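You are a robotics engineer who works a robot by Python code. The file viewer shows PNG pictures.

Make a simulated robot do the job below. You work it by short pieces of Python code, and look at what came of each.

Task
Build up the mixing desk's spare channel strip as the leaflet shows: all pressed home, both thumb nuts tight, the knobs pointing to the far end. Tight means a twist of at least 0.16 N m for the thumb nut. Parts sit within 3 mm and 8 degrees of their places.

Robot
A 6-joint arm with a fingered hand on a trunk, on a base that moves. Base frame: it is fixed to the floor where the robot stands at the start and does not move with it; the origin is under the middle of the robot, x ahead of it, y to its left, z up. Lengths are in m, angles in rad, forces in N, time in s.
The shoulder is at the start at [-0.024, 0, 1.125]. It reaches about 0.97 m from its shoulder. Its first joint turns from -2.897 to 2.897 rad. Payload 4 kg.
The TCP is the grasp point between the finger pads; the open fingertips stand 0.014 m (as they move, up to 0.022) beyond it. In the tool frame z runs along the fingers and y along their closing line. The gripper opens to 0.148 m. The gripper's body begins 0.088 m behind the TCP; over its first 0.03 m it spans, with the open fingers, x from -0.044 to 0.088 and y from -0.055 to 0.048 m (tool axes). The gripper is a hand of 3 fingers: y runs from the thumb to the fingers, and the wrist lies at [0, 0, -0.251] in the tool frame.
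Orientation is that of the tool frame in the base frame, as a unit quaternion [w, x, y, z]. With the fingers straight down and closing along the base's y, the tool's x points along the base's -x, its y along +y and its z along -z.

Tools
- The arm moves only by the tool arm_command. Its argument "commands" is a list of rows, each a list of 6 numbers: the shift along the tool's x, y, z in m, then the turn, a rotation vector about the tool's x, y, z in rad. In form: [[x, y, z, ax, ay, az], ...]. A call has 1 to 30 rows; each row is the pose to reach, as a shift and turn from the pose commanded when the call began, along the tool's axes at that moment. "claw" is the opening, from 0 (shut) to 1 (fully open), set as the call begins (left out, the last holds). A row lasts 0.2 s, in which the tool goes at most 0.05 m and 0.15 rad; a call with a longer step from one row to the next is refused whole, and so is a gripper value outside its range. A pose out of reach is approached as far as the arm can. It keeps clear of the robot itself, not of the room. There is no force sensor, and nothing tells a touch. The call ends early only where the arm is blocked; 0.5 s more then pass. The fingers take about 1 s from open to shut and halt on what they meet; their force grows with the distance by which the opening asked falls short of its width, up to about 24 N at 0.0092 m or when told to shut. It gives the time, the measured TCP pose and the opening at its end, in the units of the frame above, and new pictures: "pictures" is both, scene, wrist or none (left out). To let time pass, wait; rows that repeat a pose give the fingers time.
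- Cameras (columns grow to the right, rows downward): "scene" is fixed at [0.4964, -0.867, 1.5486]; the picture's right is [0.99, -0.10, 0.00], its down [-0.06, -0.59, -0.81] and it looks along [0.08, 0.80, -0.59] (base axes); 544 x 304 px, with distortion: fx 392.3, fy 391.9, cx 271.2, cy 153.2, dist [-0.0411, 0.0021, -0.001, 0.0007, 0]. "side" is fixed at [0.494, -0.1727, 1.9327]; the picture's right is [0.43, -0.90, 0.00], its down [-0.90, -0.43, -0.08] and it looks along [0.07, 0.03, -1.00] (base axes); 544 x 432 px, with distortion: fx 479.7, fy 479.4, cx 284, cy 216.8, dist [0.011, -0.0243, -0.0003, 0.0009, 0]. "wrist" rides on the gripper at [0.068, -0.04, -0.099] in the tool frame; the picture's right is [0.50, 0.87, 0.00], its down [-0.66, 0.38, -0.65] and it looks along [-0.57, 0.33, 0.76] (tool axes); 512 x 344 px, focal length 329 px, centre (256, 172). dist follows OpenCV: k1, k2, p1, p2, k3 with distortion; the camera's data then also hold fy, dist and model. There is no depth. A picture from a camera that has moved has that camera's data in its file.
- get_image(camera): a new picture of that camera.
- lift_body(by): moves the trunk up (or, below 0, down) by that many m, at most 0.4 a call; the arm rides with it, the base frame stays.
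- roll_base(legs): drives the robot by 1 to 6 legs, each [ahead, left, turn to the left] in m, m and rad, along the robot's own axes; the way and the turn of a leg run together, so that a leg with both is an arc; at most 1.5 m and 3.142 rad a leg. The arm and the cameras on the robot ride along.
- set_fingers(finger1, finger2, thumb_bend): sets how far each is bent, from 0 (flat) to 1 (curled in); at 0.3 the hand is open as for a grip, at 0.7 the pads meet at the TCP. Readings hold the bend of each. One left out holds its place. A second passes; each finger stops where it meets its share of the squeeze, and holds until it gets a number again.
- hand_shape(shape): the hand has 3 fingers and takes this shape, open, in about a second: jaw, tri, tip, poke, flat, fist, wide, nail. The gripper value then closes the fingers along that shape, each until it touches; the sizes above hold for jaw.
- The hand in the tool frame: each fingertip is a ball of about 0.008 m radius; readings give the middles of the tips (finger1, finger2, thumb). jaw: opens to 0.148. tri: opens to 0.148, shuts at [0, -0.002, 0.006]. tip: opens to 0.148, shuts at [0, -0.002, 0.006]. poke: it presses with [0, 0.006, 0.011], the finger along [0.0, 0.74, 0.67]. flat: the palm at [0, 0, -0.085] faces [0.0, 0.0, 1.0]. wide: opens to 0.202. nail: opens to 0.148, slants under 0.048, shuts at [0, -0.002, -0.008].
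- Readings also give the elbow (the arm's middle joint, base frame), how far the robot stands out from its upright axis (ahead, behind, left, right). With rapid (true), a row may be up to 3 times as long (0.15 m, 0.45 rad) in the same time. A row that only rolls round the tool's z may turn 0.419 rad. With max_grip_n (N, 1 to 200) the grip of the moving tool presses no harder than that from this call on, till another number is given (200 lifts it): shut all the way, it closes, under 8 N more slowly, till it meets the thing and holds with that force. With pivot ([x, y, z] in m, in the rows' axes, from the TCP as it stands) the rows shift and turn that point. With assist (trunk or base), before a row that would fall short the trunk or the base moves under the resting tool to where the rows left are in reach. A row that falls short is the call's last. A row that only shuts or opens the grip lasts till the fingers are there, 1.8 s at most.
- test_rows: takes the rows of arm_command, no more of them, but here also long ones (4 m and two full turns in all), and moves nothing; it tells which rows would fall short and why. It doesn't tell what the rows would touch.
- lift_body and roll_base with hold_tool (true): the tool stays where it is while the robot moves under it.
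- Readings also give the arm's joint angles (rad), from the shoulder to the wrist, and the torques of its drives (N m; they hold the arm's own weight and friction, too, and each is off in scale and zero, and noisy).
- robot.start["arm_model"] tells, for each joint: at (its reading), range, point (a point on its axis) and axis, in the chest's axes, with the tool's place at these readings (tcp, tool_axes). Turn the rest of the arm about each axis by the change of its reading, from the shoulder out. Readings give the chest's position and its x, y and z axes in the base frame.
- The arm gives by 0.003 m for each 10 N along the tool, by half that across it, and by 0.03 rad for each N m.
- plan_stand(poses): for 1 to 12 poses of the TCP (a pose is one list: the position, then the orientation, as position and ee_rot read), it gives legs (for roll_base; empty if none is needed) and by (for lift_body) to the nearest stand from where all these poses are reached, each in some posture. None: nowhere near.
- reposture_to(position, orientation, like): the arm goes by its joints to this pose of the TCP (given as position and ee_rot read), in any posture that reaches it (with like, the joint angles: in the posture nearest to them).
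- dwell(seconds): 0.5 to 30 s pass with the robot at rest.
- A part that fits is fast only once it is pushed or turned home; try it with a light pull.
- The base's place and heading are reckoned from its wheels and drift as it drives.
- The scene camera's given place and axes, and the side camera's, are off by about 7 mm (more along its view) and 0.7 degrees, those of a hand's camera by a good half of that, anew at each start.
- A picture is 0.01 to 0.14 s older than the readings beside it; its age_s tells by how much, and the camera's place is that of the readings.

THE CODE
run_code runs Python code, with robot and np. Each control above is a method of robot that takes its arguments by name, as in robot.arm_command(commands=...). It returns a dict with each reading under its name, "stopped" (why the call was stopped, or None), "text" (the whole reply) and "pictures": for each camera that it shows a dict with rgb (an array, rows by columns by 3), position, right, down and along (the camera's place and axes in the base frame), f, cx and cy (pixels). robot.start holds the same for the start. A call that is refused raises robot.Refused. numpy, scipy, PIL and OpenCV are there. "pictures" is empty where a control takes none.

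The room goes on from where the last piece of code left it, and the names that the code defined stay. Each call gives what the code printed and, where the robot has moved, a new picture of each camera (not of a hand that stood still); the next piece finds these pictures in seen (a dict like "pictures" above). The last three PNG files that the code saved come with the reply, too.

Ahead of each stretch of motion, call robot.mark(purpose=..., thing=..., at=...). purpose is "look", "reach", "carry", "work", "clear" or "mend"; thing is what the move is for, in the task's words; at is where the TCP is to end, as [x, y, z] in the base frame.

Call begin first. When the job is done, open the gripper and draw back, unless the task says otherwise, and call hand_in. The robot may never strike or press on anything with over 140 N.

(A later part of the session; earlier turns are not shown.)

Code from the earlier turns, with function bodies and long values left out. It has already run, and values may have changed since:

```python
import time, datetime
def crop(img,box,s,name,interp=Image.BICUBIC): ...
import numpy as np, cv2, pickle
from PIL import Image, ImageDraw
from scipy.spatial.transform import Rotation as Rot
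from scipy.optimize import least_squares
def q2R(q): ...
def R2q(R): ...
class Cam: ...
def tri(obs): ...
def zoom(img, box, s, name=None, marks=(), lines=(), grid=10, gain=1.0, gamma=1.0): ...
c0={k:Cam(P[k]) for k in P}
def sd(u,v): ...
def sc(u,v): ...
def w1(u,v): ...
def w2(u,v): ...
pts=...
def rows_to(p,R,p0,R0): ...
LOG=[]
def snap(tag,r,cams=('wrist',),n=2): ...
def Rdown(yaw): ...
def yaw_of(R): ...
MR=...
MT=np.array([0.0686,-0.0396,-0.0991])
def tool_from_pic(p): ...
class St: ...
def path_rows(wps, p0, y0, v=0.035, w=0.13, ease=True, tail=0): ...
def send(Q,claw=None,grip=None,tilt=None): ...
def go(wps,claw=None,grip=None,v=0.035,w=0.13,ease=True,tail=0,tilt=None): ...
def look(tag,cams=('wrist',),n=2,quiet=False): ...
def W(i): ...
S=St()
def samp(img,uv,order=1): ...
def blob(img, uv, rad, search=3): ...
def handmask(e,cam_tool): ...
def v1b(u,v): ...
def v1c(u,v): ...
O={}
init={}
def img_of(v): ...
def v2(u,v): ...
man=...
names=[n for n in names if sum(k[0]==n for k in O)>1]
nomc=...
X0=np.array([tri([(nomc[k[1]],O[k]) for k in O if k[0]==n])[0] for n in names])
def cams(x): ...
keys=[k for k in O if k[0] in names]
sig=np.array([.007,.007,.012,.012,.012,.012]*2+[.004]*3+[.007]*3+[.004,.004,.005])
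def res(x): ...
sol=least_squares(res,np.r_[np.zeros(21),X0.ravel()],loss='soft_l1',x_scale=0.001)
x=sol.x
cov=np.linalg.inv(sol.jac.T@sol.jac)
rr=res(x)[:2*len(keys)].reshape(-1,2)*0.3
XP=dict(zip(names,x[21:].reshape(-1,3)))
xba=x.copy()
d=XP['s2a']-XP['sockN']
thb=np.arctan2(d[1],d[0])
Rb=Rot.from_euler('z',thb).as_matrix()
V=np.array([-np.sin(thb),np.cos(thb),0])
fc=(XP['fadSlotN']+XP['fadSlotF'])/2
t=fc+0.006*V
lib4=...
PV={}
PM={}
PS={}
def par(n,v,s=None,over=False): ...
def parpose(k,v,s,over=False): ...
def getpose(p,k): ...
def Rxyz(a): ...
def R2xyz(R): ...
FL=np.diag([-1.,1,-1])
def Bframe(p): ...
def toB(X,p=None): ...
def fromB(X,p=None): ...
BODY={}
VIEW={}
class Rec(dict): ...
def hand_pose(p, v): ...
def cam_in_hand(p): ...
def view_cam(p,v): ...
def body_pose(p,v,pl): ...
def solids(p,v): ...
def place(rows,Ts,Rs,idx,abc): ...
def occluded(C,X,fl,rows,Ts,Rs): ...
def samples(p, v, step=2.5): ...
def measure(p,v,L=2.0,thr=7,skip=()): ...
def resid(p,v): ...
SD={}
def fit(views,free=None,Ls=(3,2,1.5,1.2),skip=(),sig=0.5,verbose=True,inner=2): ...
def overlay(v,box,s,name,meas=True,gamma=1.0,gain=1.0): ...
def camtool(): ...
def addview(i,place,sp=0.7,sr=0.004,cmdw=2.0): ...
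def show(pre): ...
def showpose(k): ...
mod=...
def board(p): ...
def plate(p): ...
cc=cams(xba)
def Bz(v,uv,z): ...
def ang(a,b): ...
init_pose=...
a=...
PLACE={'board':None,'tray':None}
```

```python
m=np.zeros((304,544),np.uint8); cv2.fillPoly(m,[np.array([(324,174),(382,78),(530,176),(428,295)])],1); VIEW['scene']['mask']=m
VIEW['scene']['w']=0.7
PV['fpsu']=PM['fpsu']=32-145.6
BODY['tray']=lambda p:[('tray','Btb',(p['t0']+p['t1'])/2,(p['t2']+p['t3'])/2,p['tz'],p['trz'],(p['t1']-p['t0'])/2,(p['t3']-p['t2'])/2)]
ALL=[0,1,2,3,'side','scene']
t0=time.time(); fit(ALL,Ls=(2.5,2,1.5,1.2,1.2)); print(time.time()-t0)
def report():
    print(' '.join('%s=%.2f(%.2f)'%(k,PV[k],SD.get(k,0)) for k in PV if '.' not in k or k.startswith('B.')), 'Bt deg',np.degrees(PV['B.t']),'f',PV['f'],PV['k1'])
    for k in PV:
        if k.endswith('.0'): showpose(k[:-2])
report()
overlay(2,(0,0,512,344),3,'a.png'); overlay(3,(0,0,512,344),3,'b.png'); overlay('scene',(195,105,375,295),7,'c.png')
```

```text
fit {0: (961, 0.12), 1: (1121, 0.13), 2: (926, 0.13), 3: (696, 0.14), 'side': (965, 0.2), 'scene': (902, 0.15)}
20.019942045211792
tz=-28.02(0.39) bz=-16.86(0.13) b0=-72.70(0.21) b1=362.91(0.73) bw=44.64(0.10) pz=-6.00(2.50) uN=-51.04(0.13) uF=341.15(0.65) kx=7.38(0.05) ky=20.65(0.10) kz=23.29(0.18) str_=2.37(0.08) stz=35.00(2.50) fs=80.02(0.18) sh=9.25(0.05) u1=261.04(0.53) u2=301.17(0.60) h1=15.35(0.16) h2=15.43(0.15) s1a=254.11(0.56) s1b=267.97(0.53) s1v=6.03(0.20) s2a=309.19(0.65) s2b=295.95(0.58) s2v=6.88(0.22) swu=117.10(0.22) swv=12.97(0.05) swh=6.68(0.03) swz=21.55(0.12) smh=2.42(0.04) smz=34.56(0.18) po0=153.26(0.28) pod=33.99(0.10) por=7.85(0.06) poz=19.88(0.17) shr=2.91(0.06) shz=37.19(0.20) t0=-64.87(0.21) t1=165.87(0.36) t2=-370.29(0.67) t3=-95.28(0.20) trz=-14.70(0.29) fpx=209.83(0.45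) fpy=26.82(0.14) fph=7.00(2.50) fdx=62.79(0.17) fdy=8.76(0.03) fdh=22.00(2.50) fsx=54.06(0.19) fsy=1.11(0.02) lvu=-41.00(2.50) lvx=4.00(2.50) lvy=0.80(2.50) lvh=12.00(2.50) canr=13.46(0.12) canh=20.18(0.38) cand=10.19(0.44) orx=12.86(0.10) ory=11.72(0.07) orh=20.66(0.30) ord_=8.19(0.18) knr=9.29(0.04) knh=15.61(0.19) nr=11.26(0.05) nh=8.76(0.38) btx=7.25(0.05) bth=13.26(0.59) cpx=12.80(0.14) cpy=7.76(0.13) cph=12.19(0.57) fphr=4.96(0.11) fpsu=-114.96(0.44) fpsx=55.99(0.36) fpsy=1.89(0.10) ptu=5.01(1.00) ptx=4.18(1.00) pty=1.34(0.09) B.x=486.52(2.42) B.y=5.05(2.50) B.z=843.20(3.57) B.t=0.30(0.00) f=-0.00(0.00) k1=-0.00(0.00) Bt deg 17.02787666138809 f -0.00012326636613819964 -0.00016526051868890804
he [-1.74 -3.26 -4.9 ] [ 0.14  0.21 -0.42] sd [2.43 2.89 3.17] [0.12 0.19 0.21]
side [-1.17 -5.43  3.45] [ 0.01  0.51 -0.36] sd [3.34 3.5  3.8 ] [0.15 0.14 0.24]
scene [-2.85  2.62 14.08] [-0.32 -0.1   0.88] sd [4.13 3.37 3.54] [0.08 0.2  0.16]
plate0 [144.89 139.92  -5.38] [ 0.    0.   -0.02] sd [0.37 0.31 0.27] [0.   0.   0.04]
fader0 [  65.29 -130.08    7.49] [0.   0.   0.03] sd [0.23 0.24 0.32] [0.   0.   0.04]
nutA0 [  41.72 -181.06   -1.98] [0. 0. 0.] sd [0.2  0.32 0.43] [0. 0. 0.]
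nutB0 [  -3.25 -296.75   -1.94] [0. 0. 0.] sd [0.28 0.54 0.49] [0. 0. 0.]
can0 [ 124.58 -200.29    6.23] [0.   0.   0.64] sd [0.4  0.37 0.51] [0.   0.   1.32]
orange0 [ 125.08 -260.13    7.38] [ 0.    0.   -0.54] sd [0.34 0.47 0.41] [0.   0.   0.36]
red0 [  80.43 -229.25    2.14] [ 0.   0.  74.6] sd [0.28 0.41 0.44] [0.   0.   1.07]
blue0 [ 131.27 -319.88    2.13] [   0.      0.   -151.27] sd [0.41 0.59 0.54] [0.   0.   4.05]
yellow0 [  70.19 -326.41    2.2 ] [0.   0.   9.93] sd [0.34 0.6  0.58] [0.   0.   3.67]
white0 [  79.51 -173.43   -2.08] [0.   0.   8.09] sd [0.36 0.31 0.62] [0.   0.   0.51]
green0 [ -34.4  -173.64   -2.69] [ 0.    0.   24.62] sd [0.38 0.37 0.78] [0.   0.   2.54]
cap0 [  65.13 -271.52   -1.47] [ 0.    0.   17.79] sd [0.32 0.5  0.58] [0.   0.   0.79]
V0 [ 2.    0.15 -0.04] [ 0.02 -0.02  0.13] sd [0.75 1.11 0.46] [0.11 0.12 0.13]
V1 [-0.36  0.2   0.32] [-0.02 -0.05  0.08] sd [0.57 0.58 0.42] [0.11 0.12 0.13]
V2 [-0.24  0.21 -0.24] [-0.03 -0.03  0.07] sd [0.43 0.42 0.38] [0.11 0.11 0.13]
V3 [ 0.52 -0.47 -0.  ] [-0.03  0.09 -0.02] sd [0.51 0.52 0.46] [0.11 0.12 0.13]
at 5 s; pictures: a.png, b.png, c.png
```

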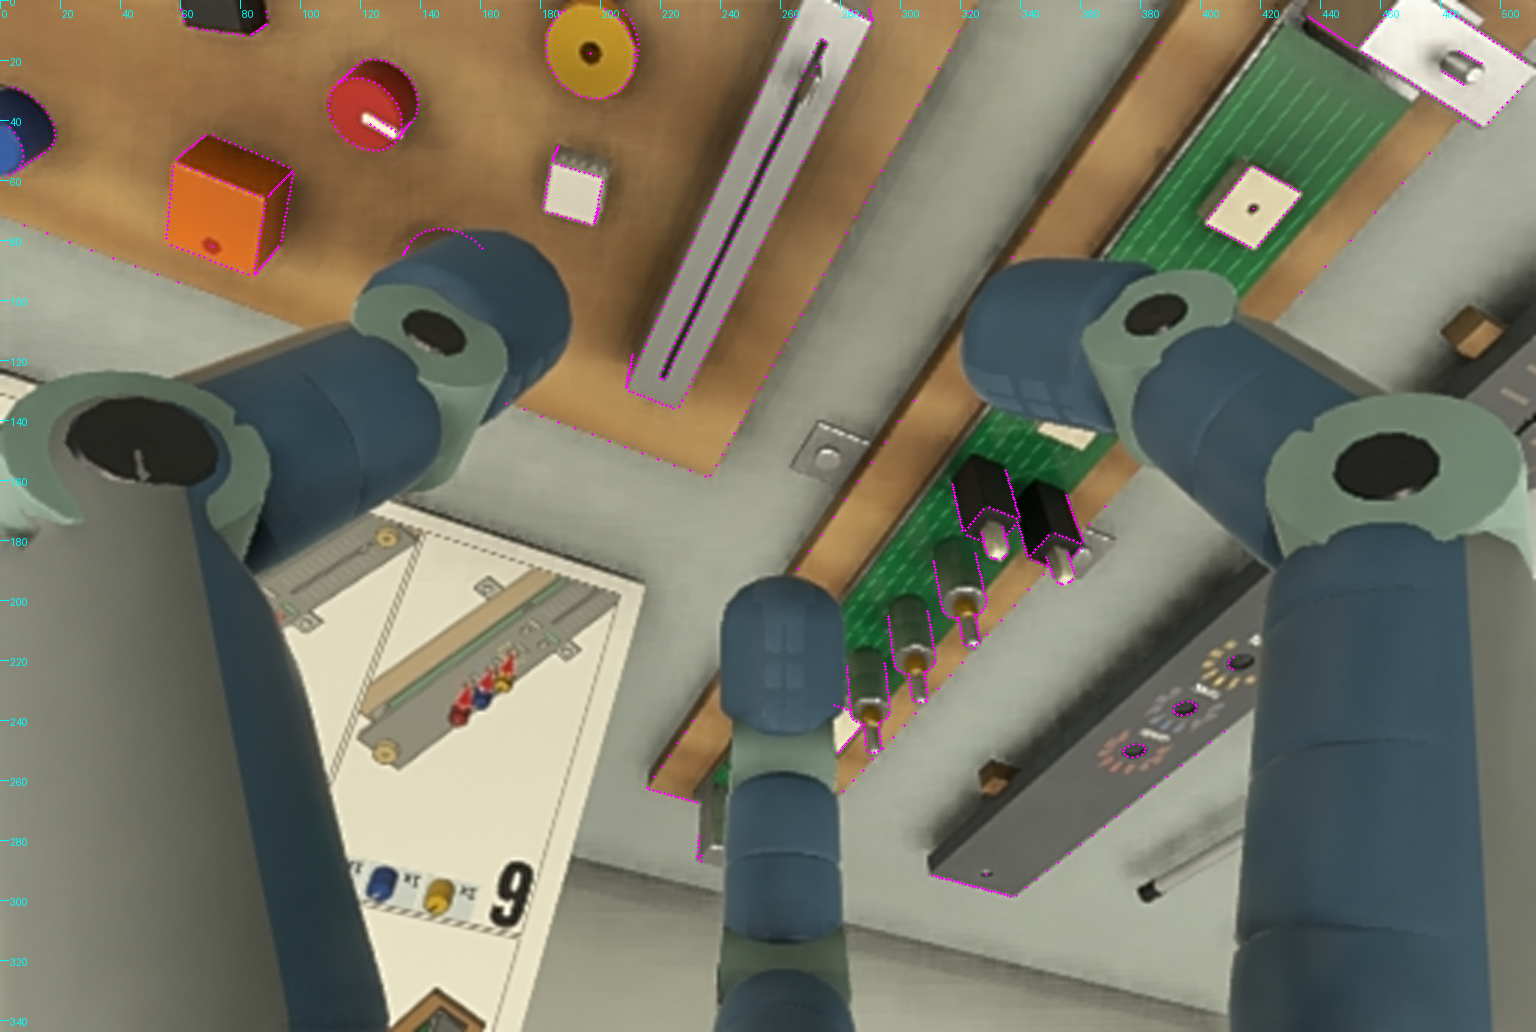

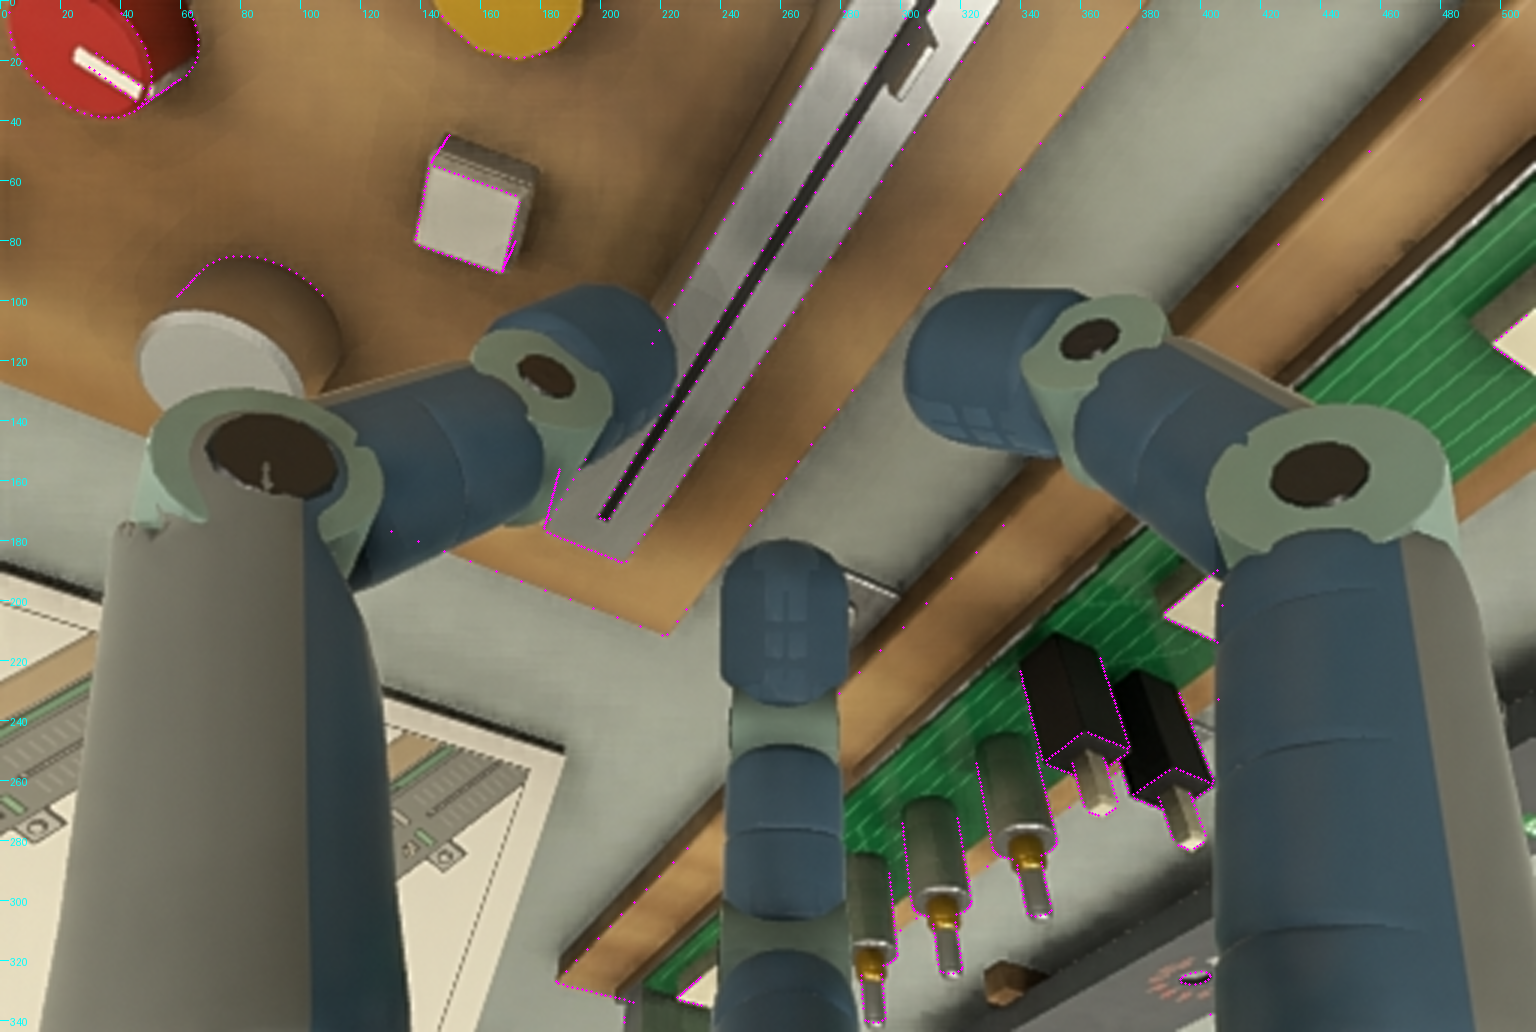

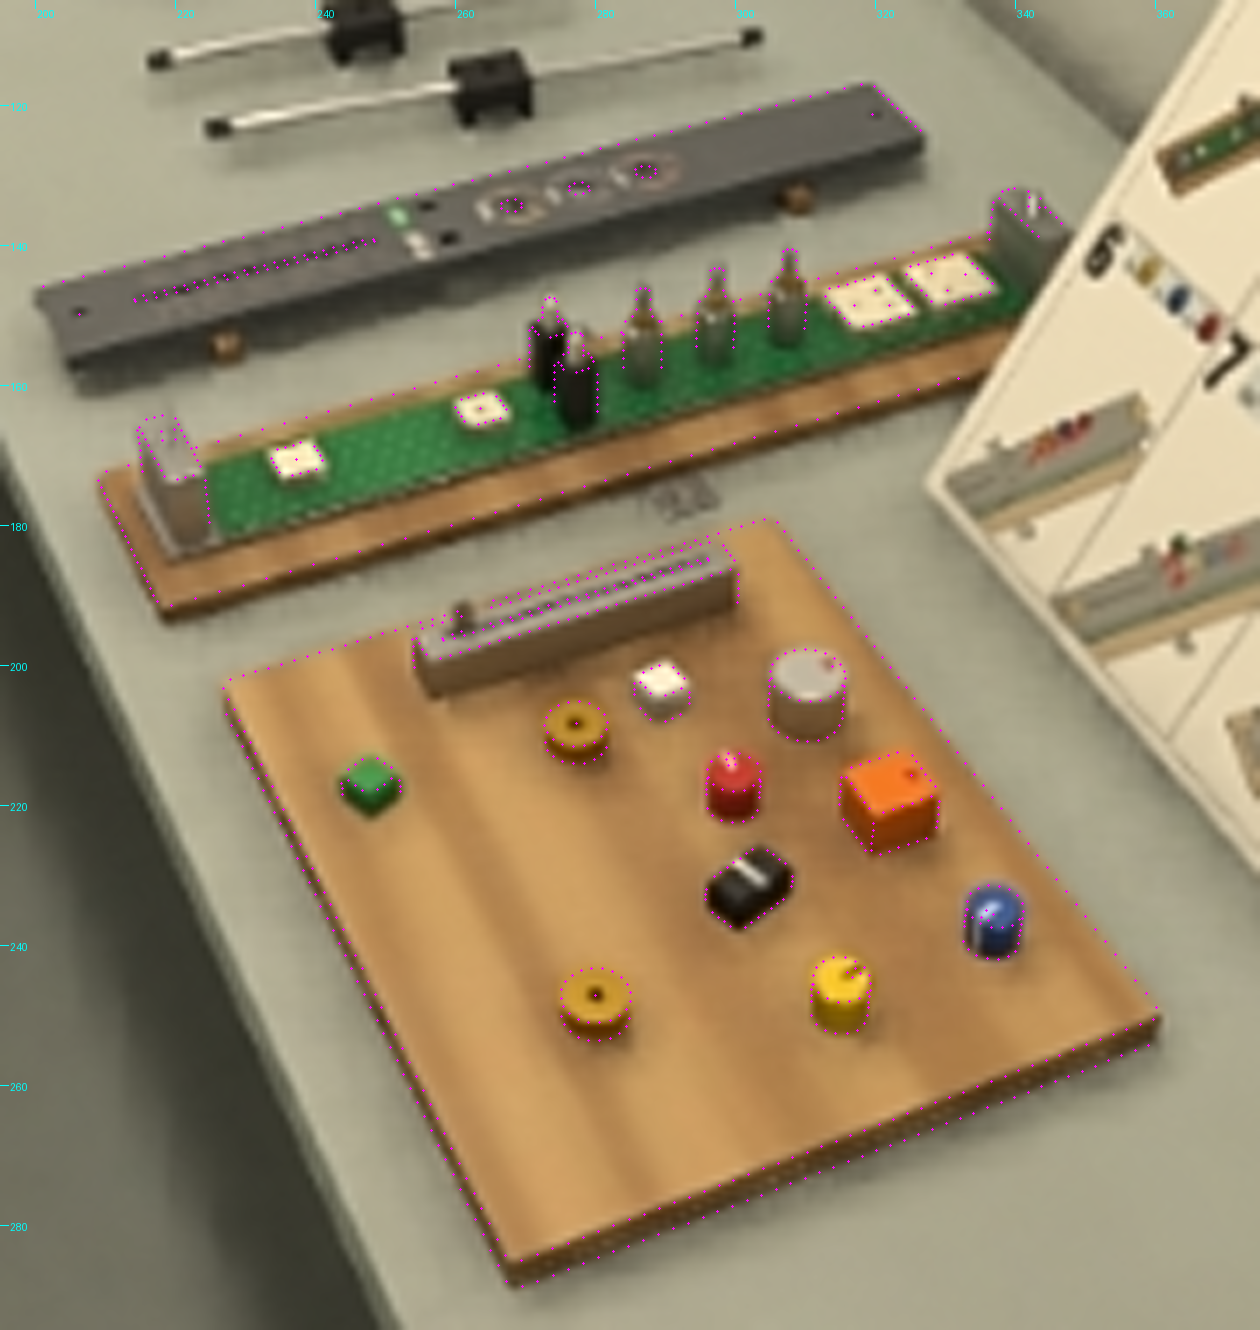

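```python
def tipcirc(i,c,r=0.008):
    L=[]
    for t in LOG[i]['read']['fingertips']:
        t=np.array(t); d=t-c.C; d/=np.linalg.norm(d); a=np.cross(d,[0,0,1]); a/=np.linalg.norm(a); b=np.cross(d,a)
        an=np.linspace(0,2*np.pi,50); L.append(c.proj(t+r*(np.cos(an)[:,None]*a+np.sin(an)[:,None]*b)))
    return L
cn=camtool(); cn0=camtool(); cn0.C=MT; cn0.R=MR
for i,nm,box in ((1,'a.png',(0,0,512,344)),(2,'b.png',(100,60,420,260)),(3,'c.png',(140,80,400,260))):
    zoom(W(i),box,3 if i==1 else 5,nm,lines=tipcirc(i,cn)+[(l,(255,255,0)) for l in tipcirc(i,cn0)],grid=20)
```

```text
at 5 s; pictures: a.png, b.png, c.png
```

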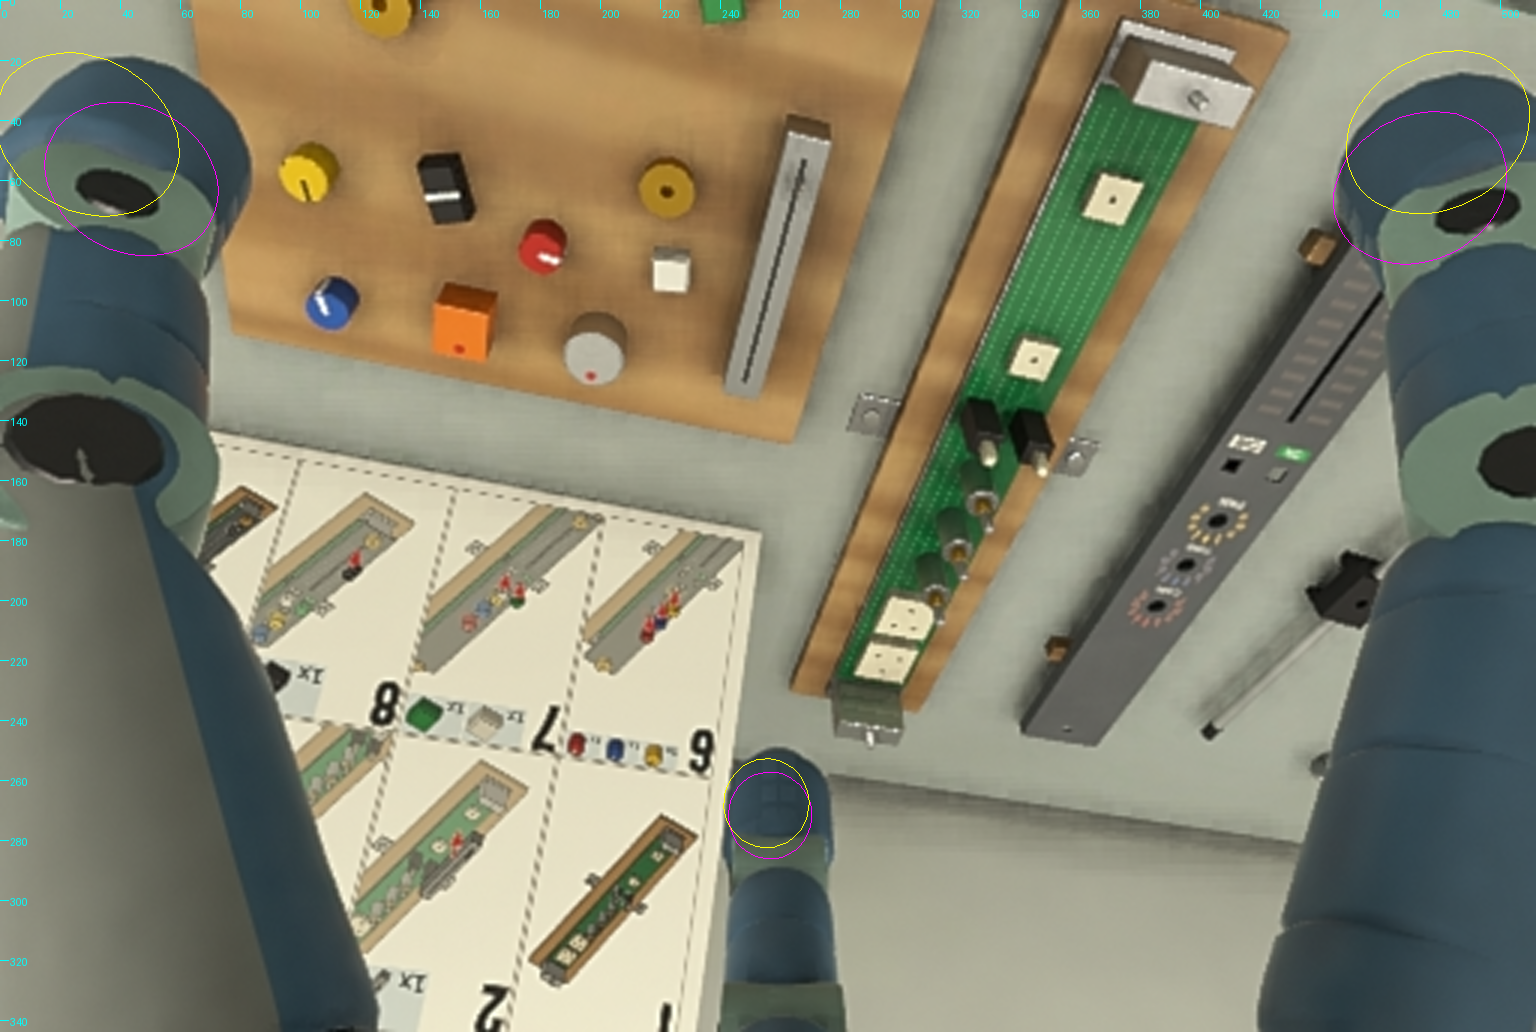

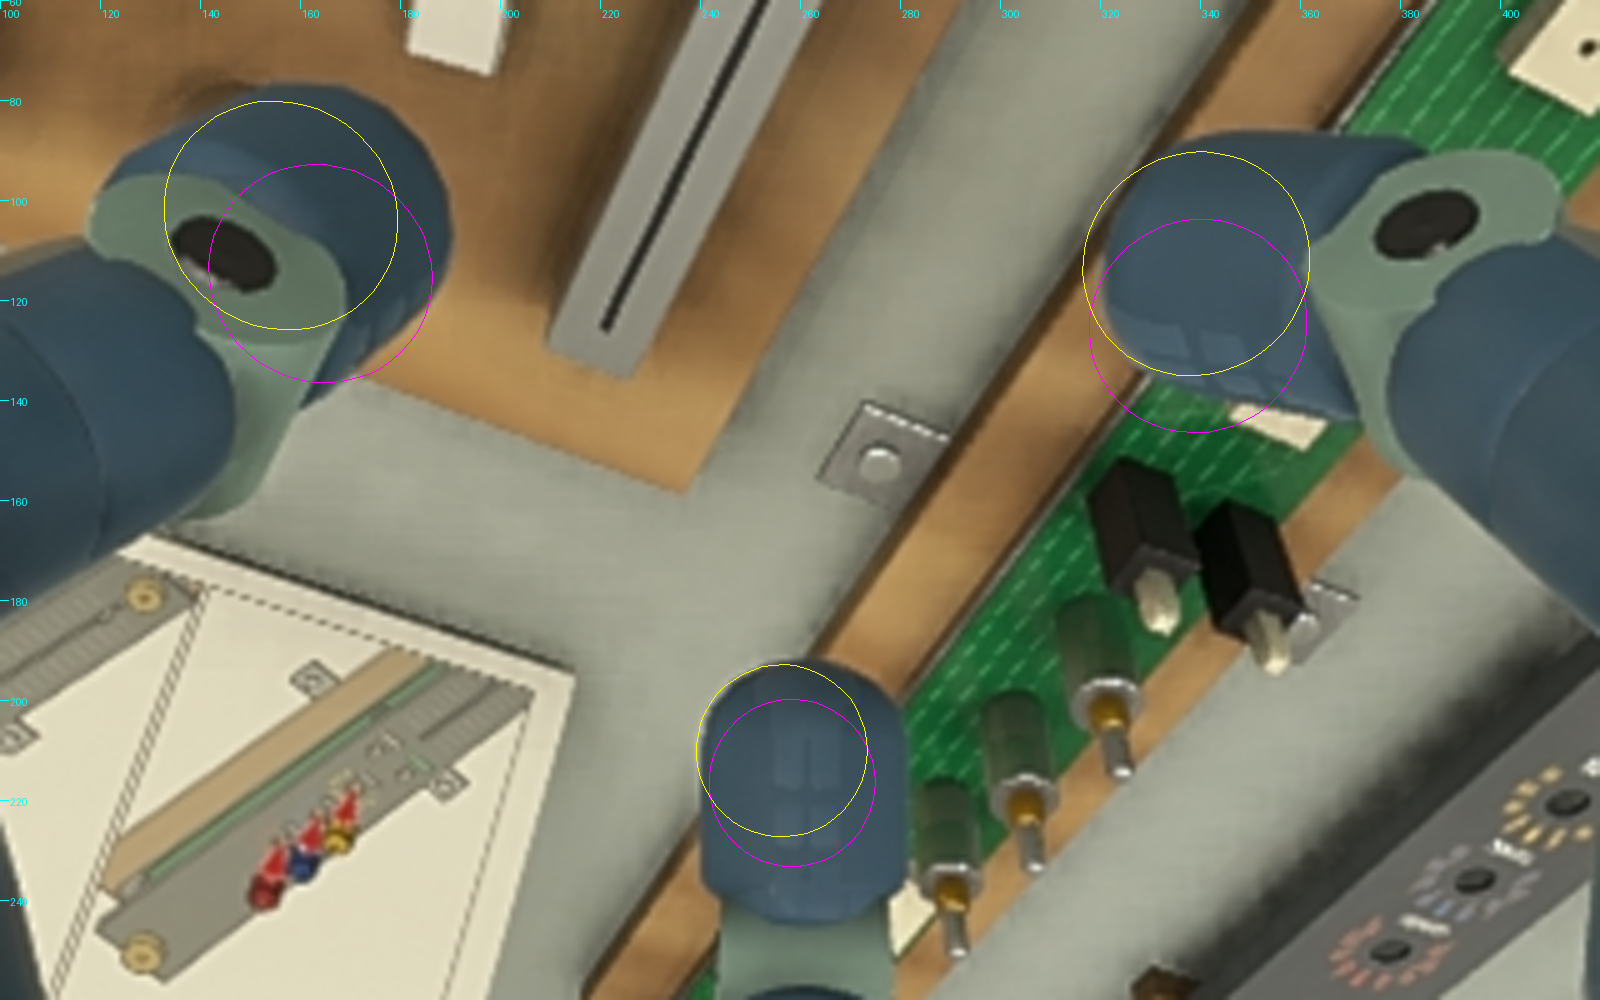

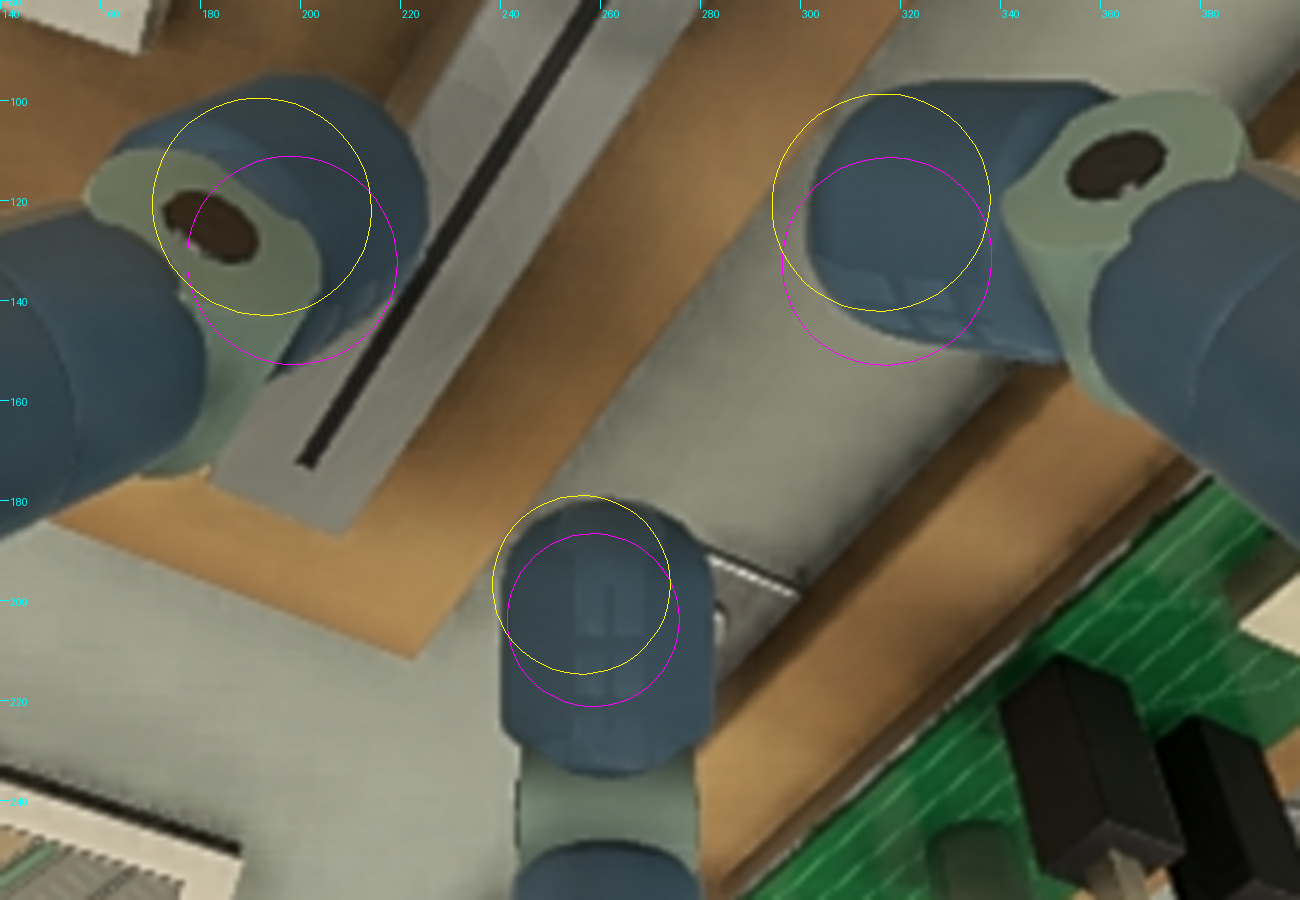

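```python
tipobs={3:[(324,121),(261.5,199),(201,120)],2:[(345,111),(260.5,211),(164,103)],1:[(484,56),(259,266),(46,50)]}
def rs(x):
    for i in range(3): PV['he.%d'%i]=x[i]
    c=camtool(); return np.concatenate([(c.proj(np.array(LOG[i]['read']['fingertips']))-np.array(o)).ravel() for i,o in tipobs.items()])
c_before=view_cam(PV,3); 
so=least_squares(rs,[0,0,0]); print(so.x,rs(so.x).round(1))
for i,s_ in enumerate((0.6,1.0,1.5)): PM['he.%d'%i]=so.x[i]; PS['he.%d'%i]=s_
c_after=view_cam(PV,3); dB=Rxyz([0,0,PV['B.t']])@(c_after.C-c_before.C); print(dB)
for k,d_ in zip(('B.x','B.y','B.z'),dB): PV[k]+=d_
for nm in ('side','scene'):
    dd=c0[nm].R.T@dB
    for i in range(3): PV['%s.%d'%(nm,i)]+=dd[i]
fit(ALL,Ls=(1.5,1.2)); show(['B.']); showpose('he'); showpose('V3'); showpose('fader0'); print(np.degrees(PV['B.t']))
def handB(i):
    t,R=hand_pose(PV,i); return t,np.degrees(R2xyz(R))
print(handB(3), toB(S.p))
```

```text
[-3.243   0.0557 -2.3772] [-1.6  1.9  0.5 -1.8  0.6  2.7  0.1  4.5  1.2 -0.8  2.8  1.7 -1.9 -5.6  0.4  1.2 -1.2 -2.7]
[3.9436 2.0013 0.2533]
fit {0: (957, 0.12), 1: (1120, 0.13), 2: (926, 0.12), 3: (695, 0.13), 'side': (963, 0.2), 'scene': (897, 0.15)}
B.x=489.55(1.25) B.y=5.94(1.05) B.z=844.05(1.47) B.t=0.30(0.00)
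he [-3.22 -0.39 -3.48] [ 0.13  0.27 -0.47] sd [0.59 0.97 1.43] [0.12 0.18 0.2 ]
V3 [ 0.59 -0.76 -0.02] [-0.02  0.08 -0.01] sd [0.46 0.48 0.46] [0.11 0.11 0.13]
fader0 [  65.25 -130.08    7.52] [0.   0.   0.04] sd [0.23 0.24 0.32] [0.   0.   0.04]
17.114814618641123
(array([  64.3512, -121.9507,   50.6706]), array([-0.0148,  0.1742, -0.3049])) [  63.1685 -120.9224   50.9526]
at 5 s; pictures: none, as the robot has not moved
```

```python
zoom(W(1),(112,248,182,322),16,grid=0).rotate(180).save('a.png')
zoom(LOG[0]['pics']['side']['rgb'],(312,40,366,100),20,'b.png',grid=10)
zoom(W(3),(270,0,340,50),16,'c.png',grid=10)
```

```text
at 5 s; pictures: a.png, b.png, c.png
```

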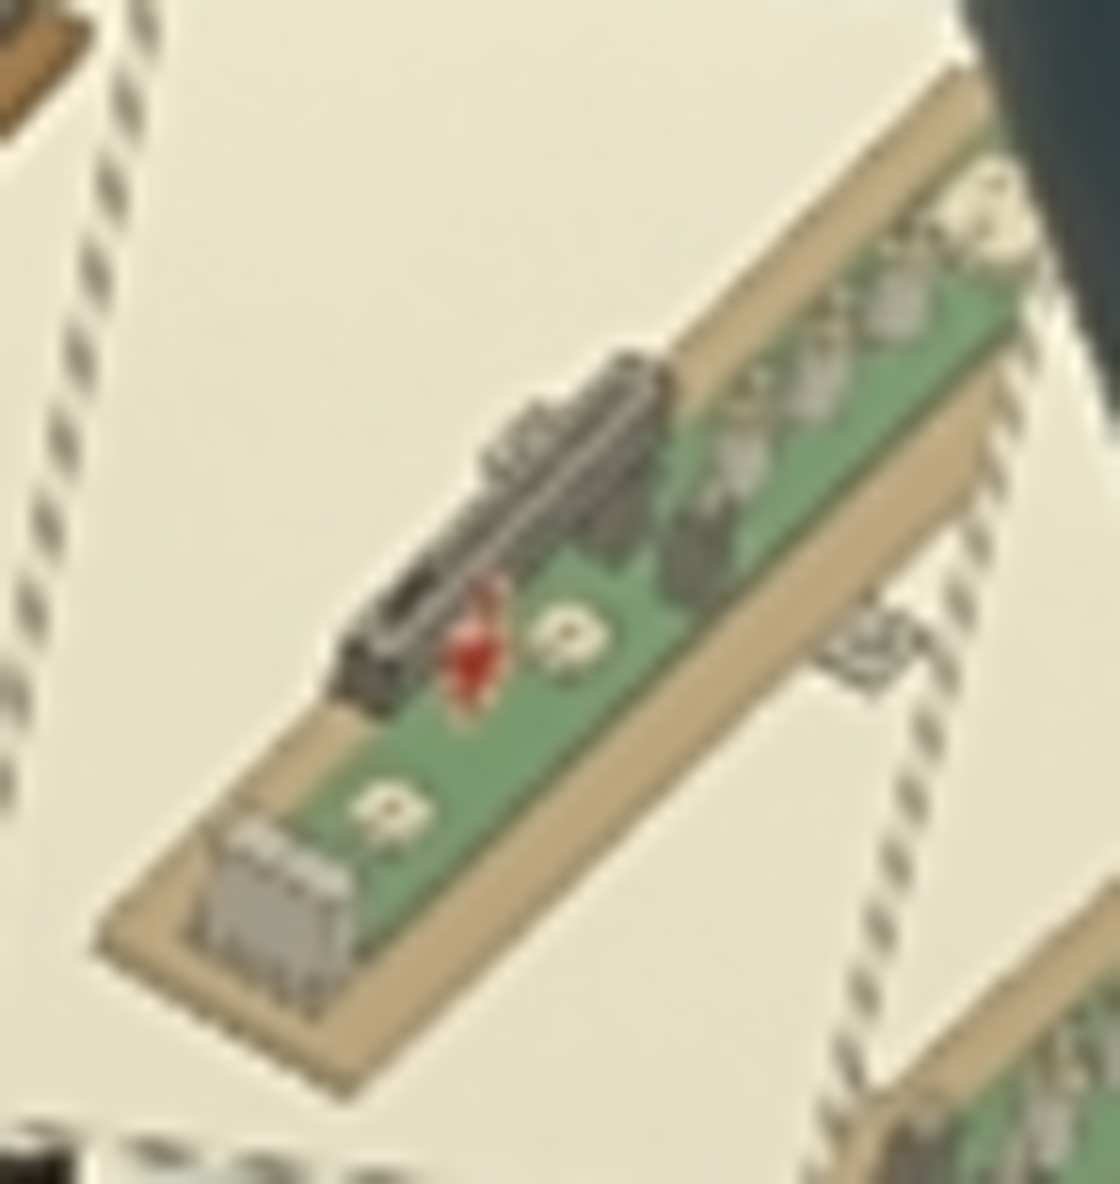

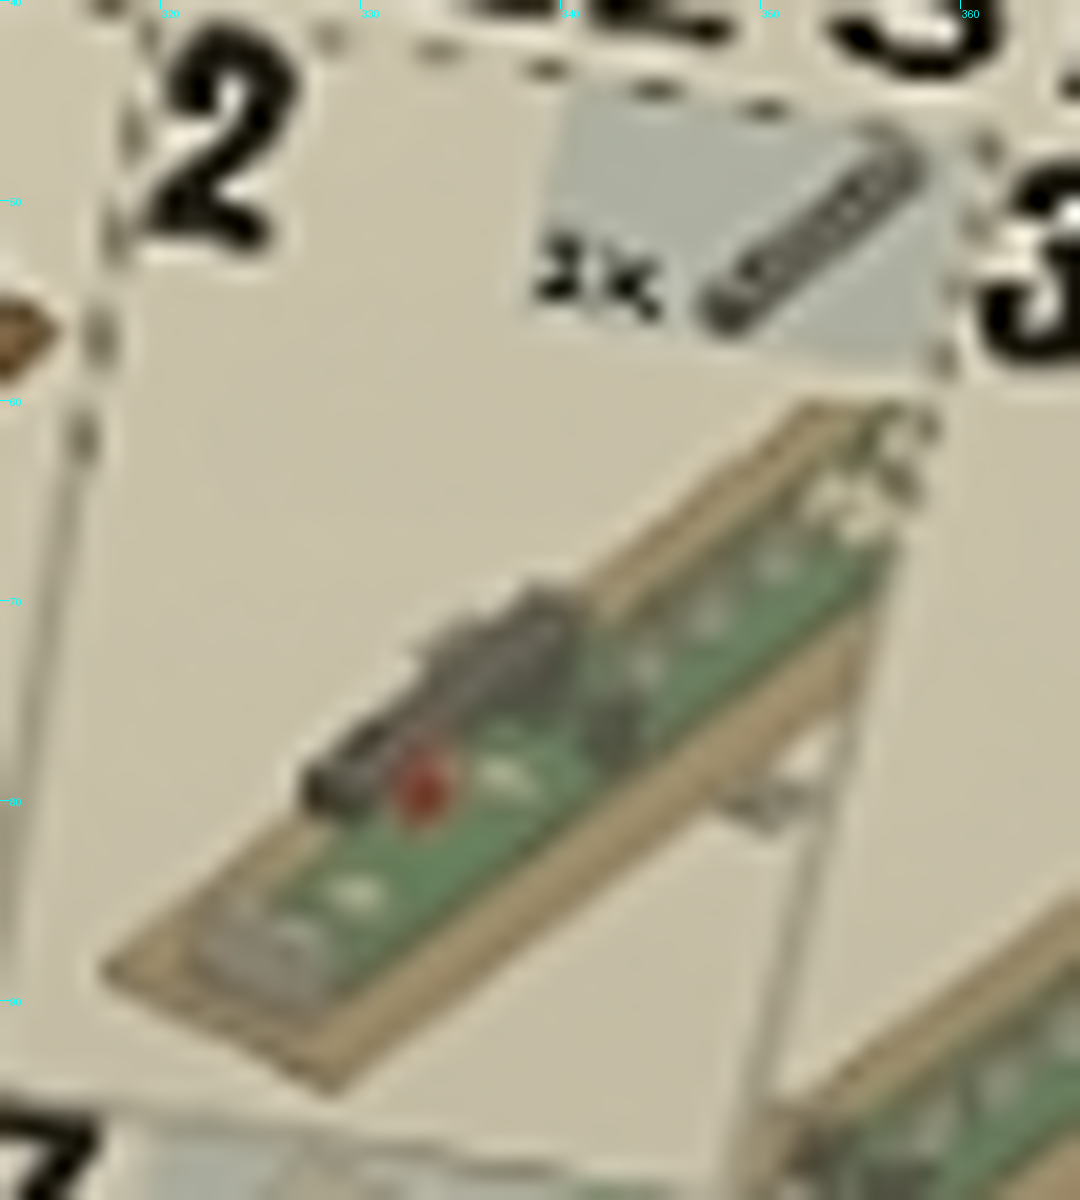

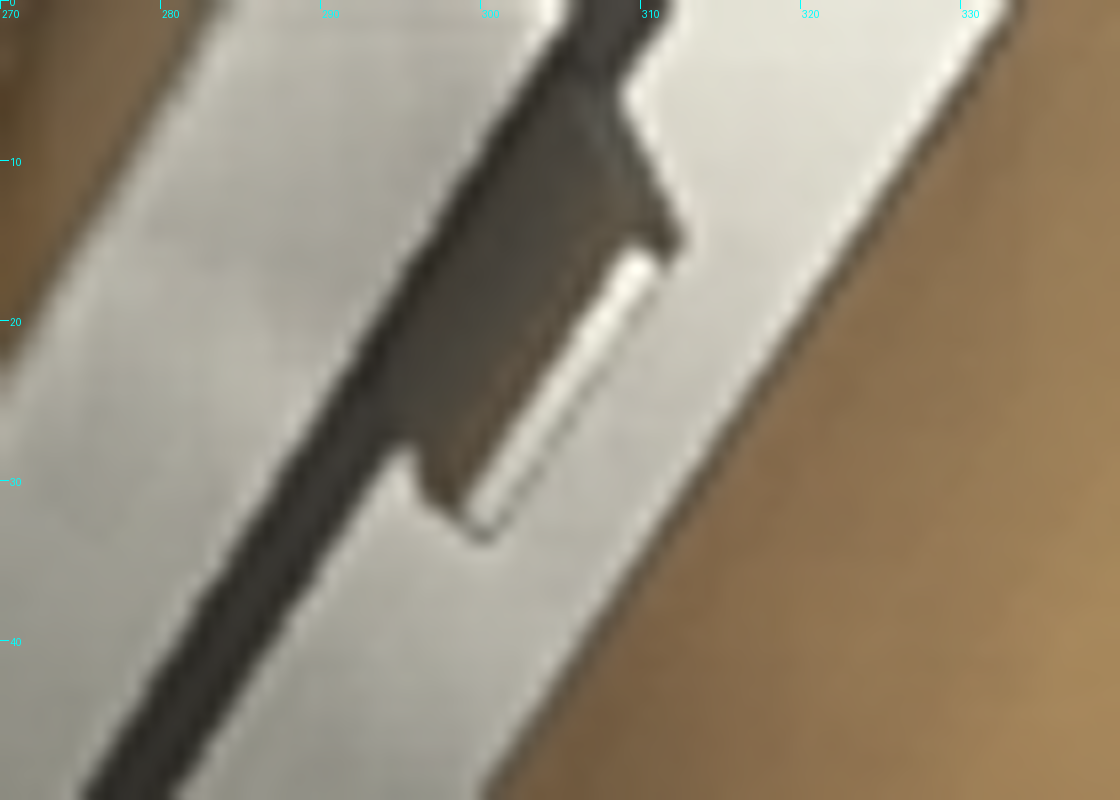

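```python
c=view_cam(PV,3); tf,Rf=body_pose(PV,3,('fader0','B'))
def atplane(c,uv,p0,n):
    d=c.ray(uv); return c.C+d*((p0-c.C)@n/(d@n))
for uv in [(310.3,15.5),(299.5,33.5),(307.3,5),(294.3,27.3)]: print(Rf.T@(atplane(c,uv,tf,Rf[:,1])-tf))
def WB(u,v,z,yaw=0.0):
    return list(fromB([u,v,z]))+[PV['B.t']+np.radians(yaw)]
def mark(purpose,thing,w): robot.mark(purpose=purpose,thing=thing,at=[round(float(a),4) for a in w[:3]])
g=WB(75.2,-123.8,5)
mark('reach','fader',g)
go([WB(74.5,-123.3,24),g],claw=0.28,v=0.022)
i=look('at fader')
addview(i,PLACE); fit([i],free=lambda k:k.startswith('V'),Ls=(4,2,1.2)); print(handB(i))
overlay(i,(0,0,512,344),3,'a.png')
```

```text
[-49.5928  -0.      14.4985]
[-42.4897   0.      15.4842]
[-50.2021   0.       2.0105]
[-40.8717   0.       3.434 ]
#4 at fader cmd [ 0.5979 -0.0902  0.849 ] 17.11 | pic-cmd mm [0.41 0.   0.9 ] rot deg [-0.2   0.27  0.07] | read-pic [0.93 0.95 0.46]
   w 0.0399 [0.59, 0.59, 0.6] [[0.0257, 0.0135, 0.0056], [-0.0246, 0.0142, 0.0059], [0.0, -0.0284, 0.0062]] q [0.204, 0.548, 0.0, 2.004, 0.054, 0.464, -2.119] tq [1.02, -17.39, 0.24, -4.37, 0.05, -0.06, 0.02] chest [0.1268, -0.0002, 1.1295]
fit {4: (418, 0.18)}
(array([  76.0758, -124.2562,    6.0802]), array([-0.092,  0.131,  0.226]))
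at 6 s; pictures: scene, wrist, side, a.png
```

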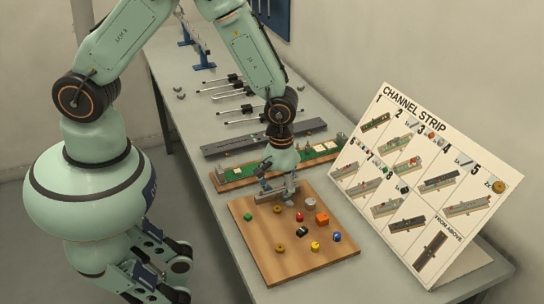

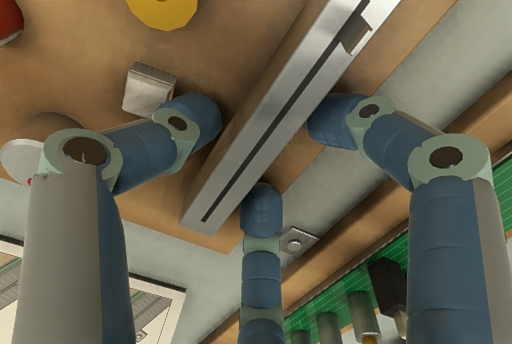

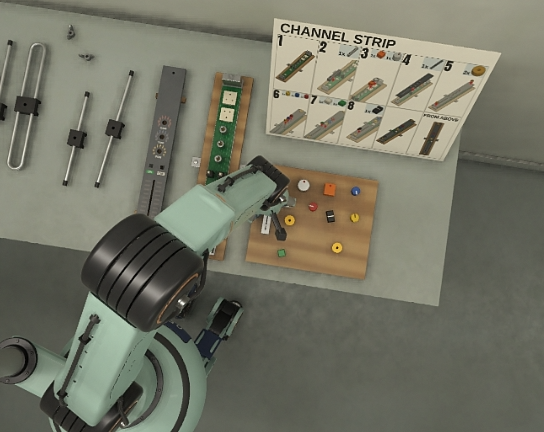

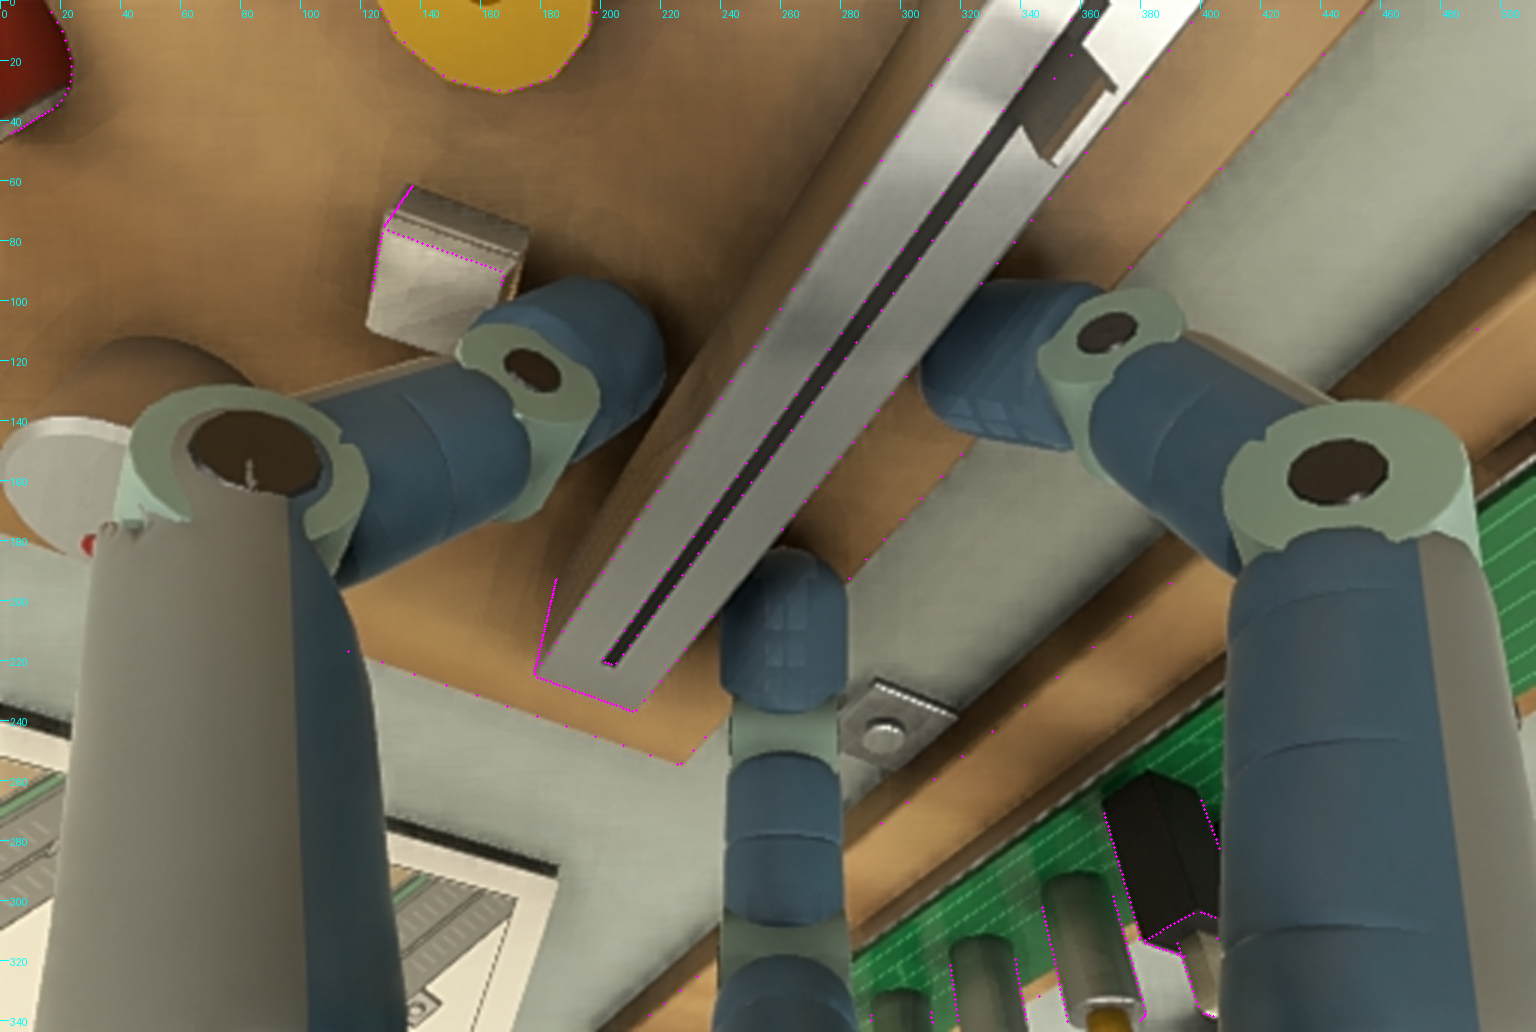

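```python
PV['lvu']=PM['lvu']=-46; PV['lvx']=PM['lvx']=4.5; PV['lvh']=PM['lvh']=15; PV['lvy']=PM['lvy']=0.9
BODY['fader']=lambda p:[('body','Bts',0,0,-p['fdh'],0,p['fdx'],p['fdy']),('slot','Bt',0,0,0,0,p['fsx'],p['fsy']),('lever','Bs',p['lvu'],0,0,p['lvh'],p['lvx'],p['lvy'])]
PV['fdh']=PM['fdh']=21.1
def grip(claw,force=None,rows=1):
    return send(np.array([list(S.p)+[S.yaw]]*rows),claw,force)
grip(0.0)
i=look('fader gripped')
def tohand(name,key,v_from,newkey,s=(1.5,1.5,1.0,.03,.03,.03)):
    t,R=body_pose(PV,v_from,key); th_,Rh=hand_pose(PV,v_from)
    parpose(newkey,list(Rh.T@(t-th_))+list(R2xyz(Rh.T@R)),s,True); PLACE[name]=(newkey,'hand')
tohand('fader',PLACE['fader'],4,'faderH'); showpose('faderH')
addview(i,PLACE)
for k in range(6): PV['V%d.%d'%(i,k)]=PV['V4.%d'%k]
fit([i],free=lambda k:k.startswith(('V','faderH')),Ls=(5,3,2,1.2)); print(handB(i)); showpose('faderH')
overlay(i,(0,0,512,344),3,'a.png')
```

```text
#5 fader gripped cmd [ 0.5979 -0.0902  0.849 ] 17.11 | pic-cmd mm [-0.34 -1.48  0.88] rot deg [-0.14  0.34  0.1 ] | read-pic [0.69 1.42 0.37]
   w 0.0213 [0.66, 0.63, 0.63] [[0.0119, 0.0086, 0.0061], [-0.0171, 0.0097, 0.0061], [0.0004, -0.0233, 0.0061]] q [0.204, 0.548, 0.0, 2.004, 0.054, 0.466, -2.119] tq [0.47, -16.49, 0.15, -4.37, -0.01, -0.36, 0.06] chest [0.1263, -0.0001, 1.1295]
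faderH [-10.85  -5.79   1.4 ] [ 0.09 -0.13 -0.19] sd [0 0 0] [0. 0. 0.]
fit {5: (406, 0.18)}
(array([  74.9903, -123.7211,    5.9201]), array([-0.1149,  0.2309,  0.1697]))
faderH [-10.31  -5.02   2.1 ] [-1.17 -0.32 -0.28] sd [0.1  0.12 0.32] [0.48 0.24 0.1 ]
at 8 s; pictures: scene, wrist, side, a.png
```

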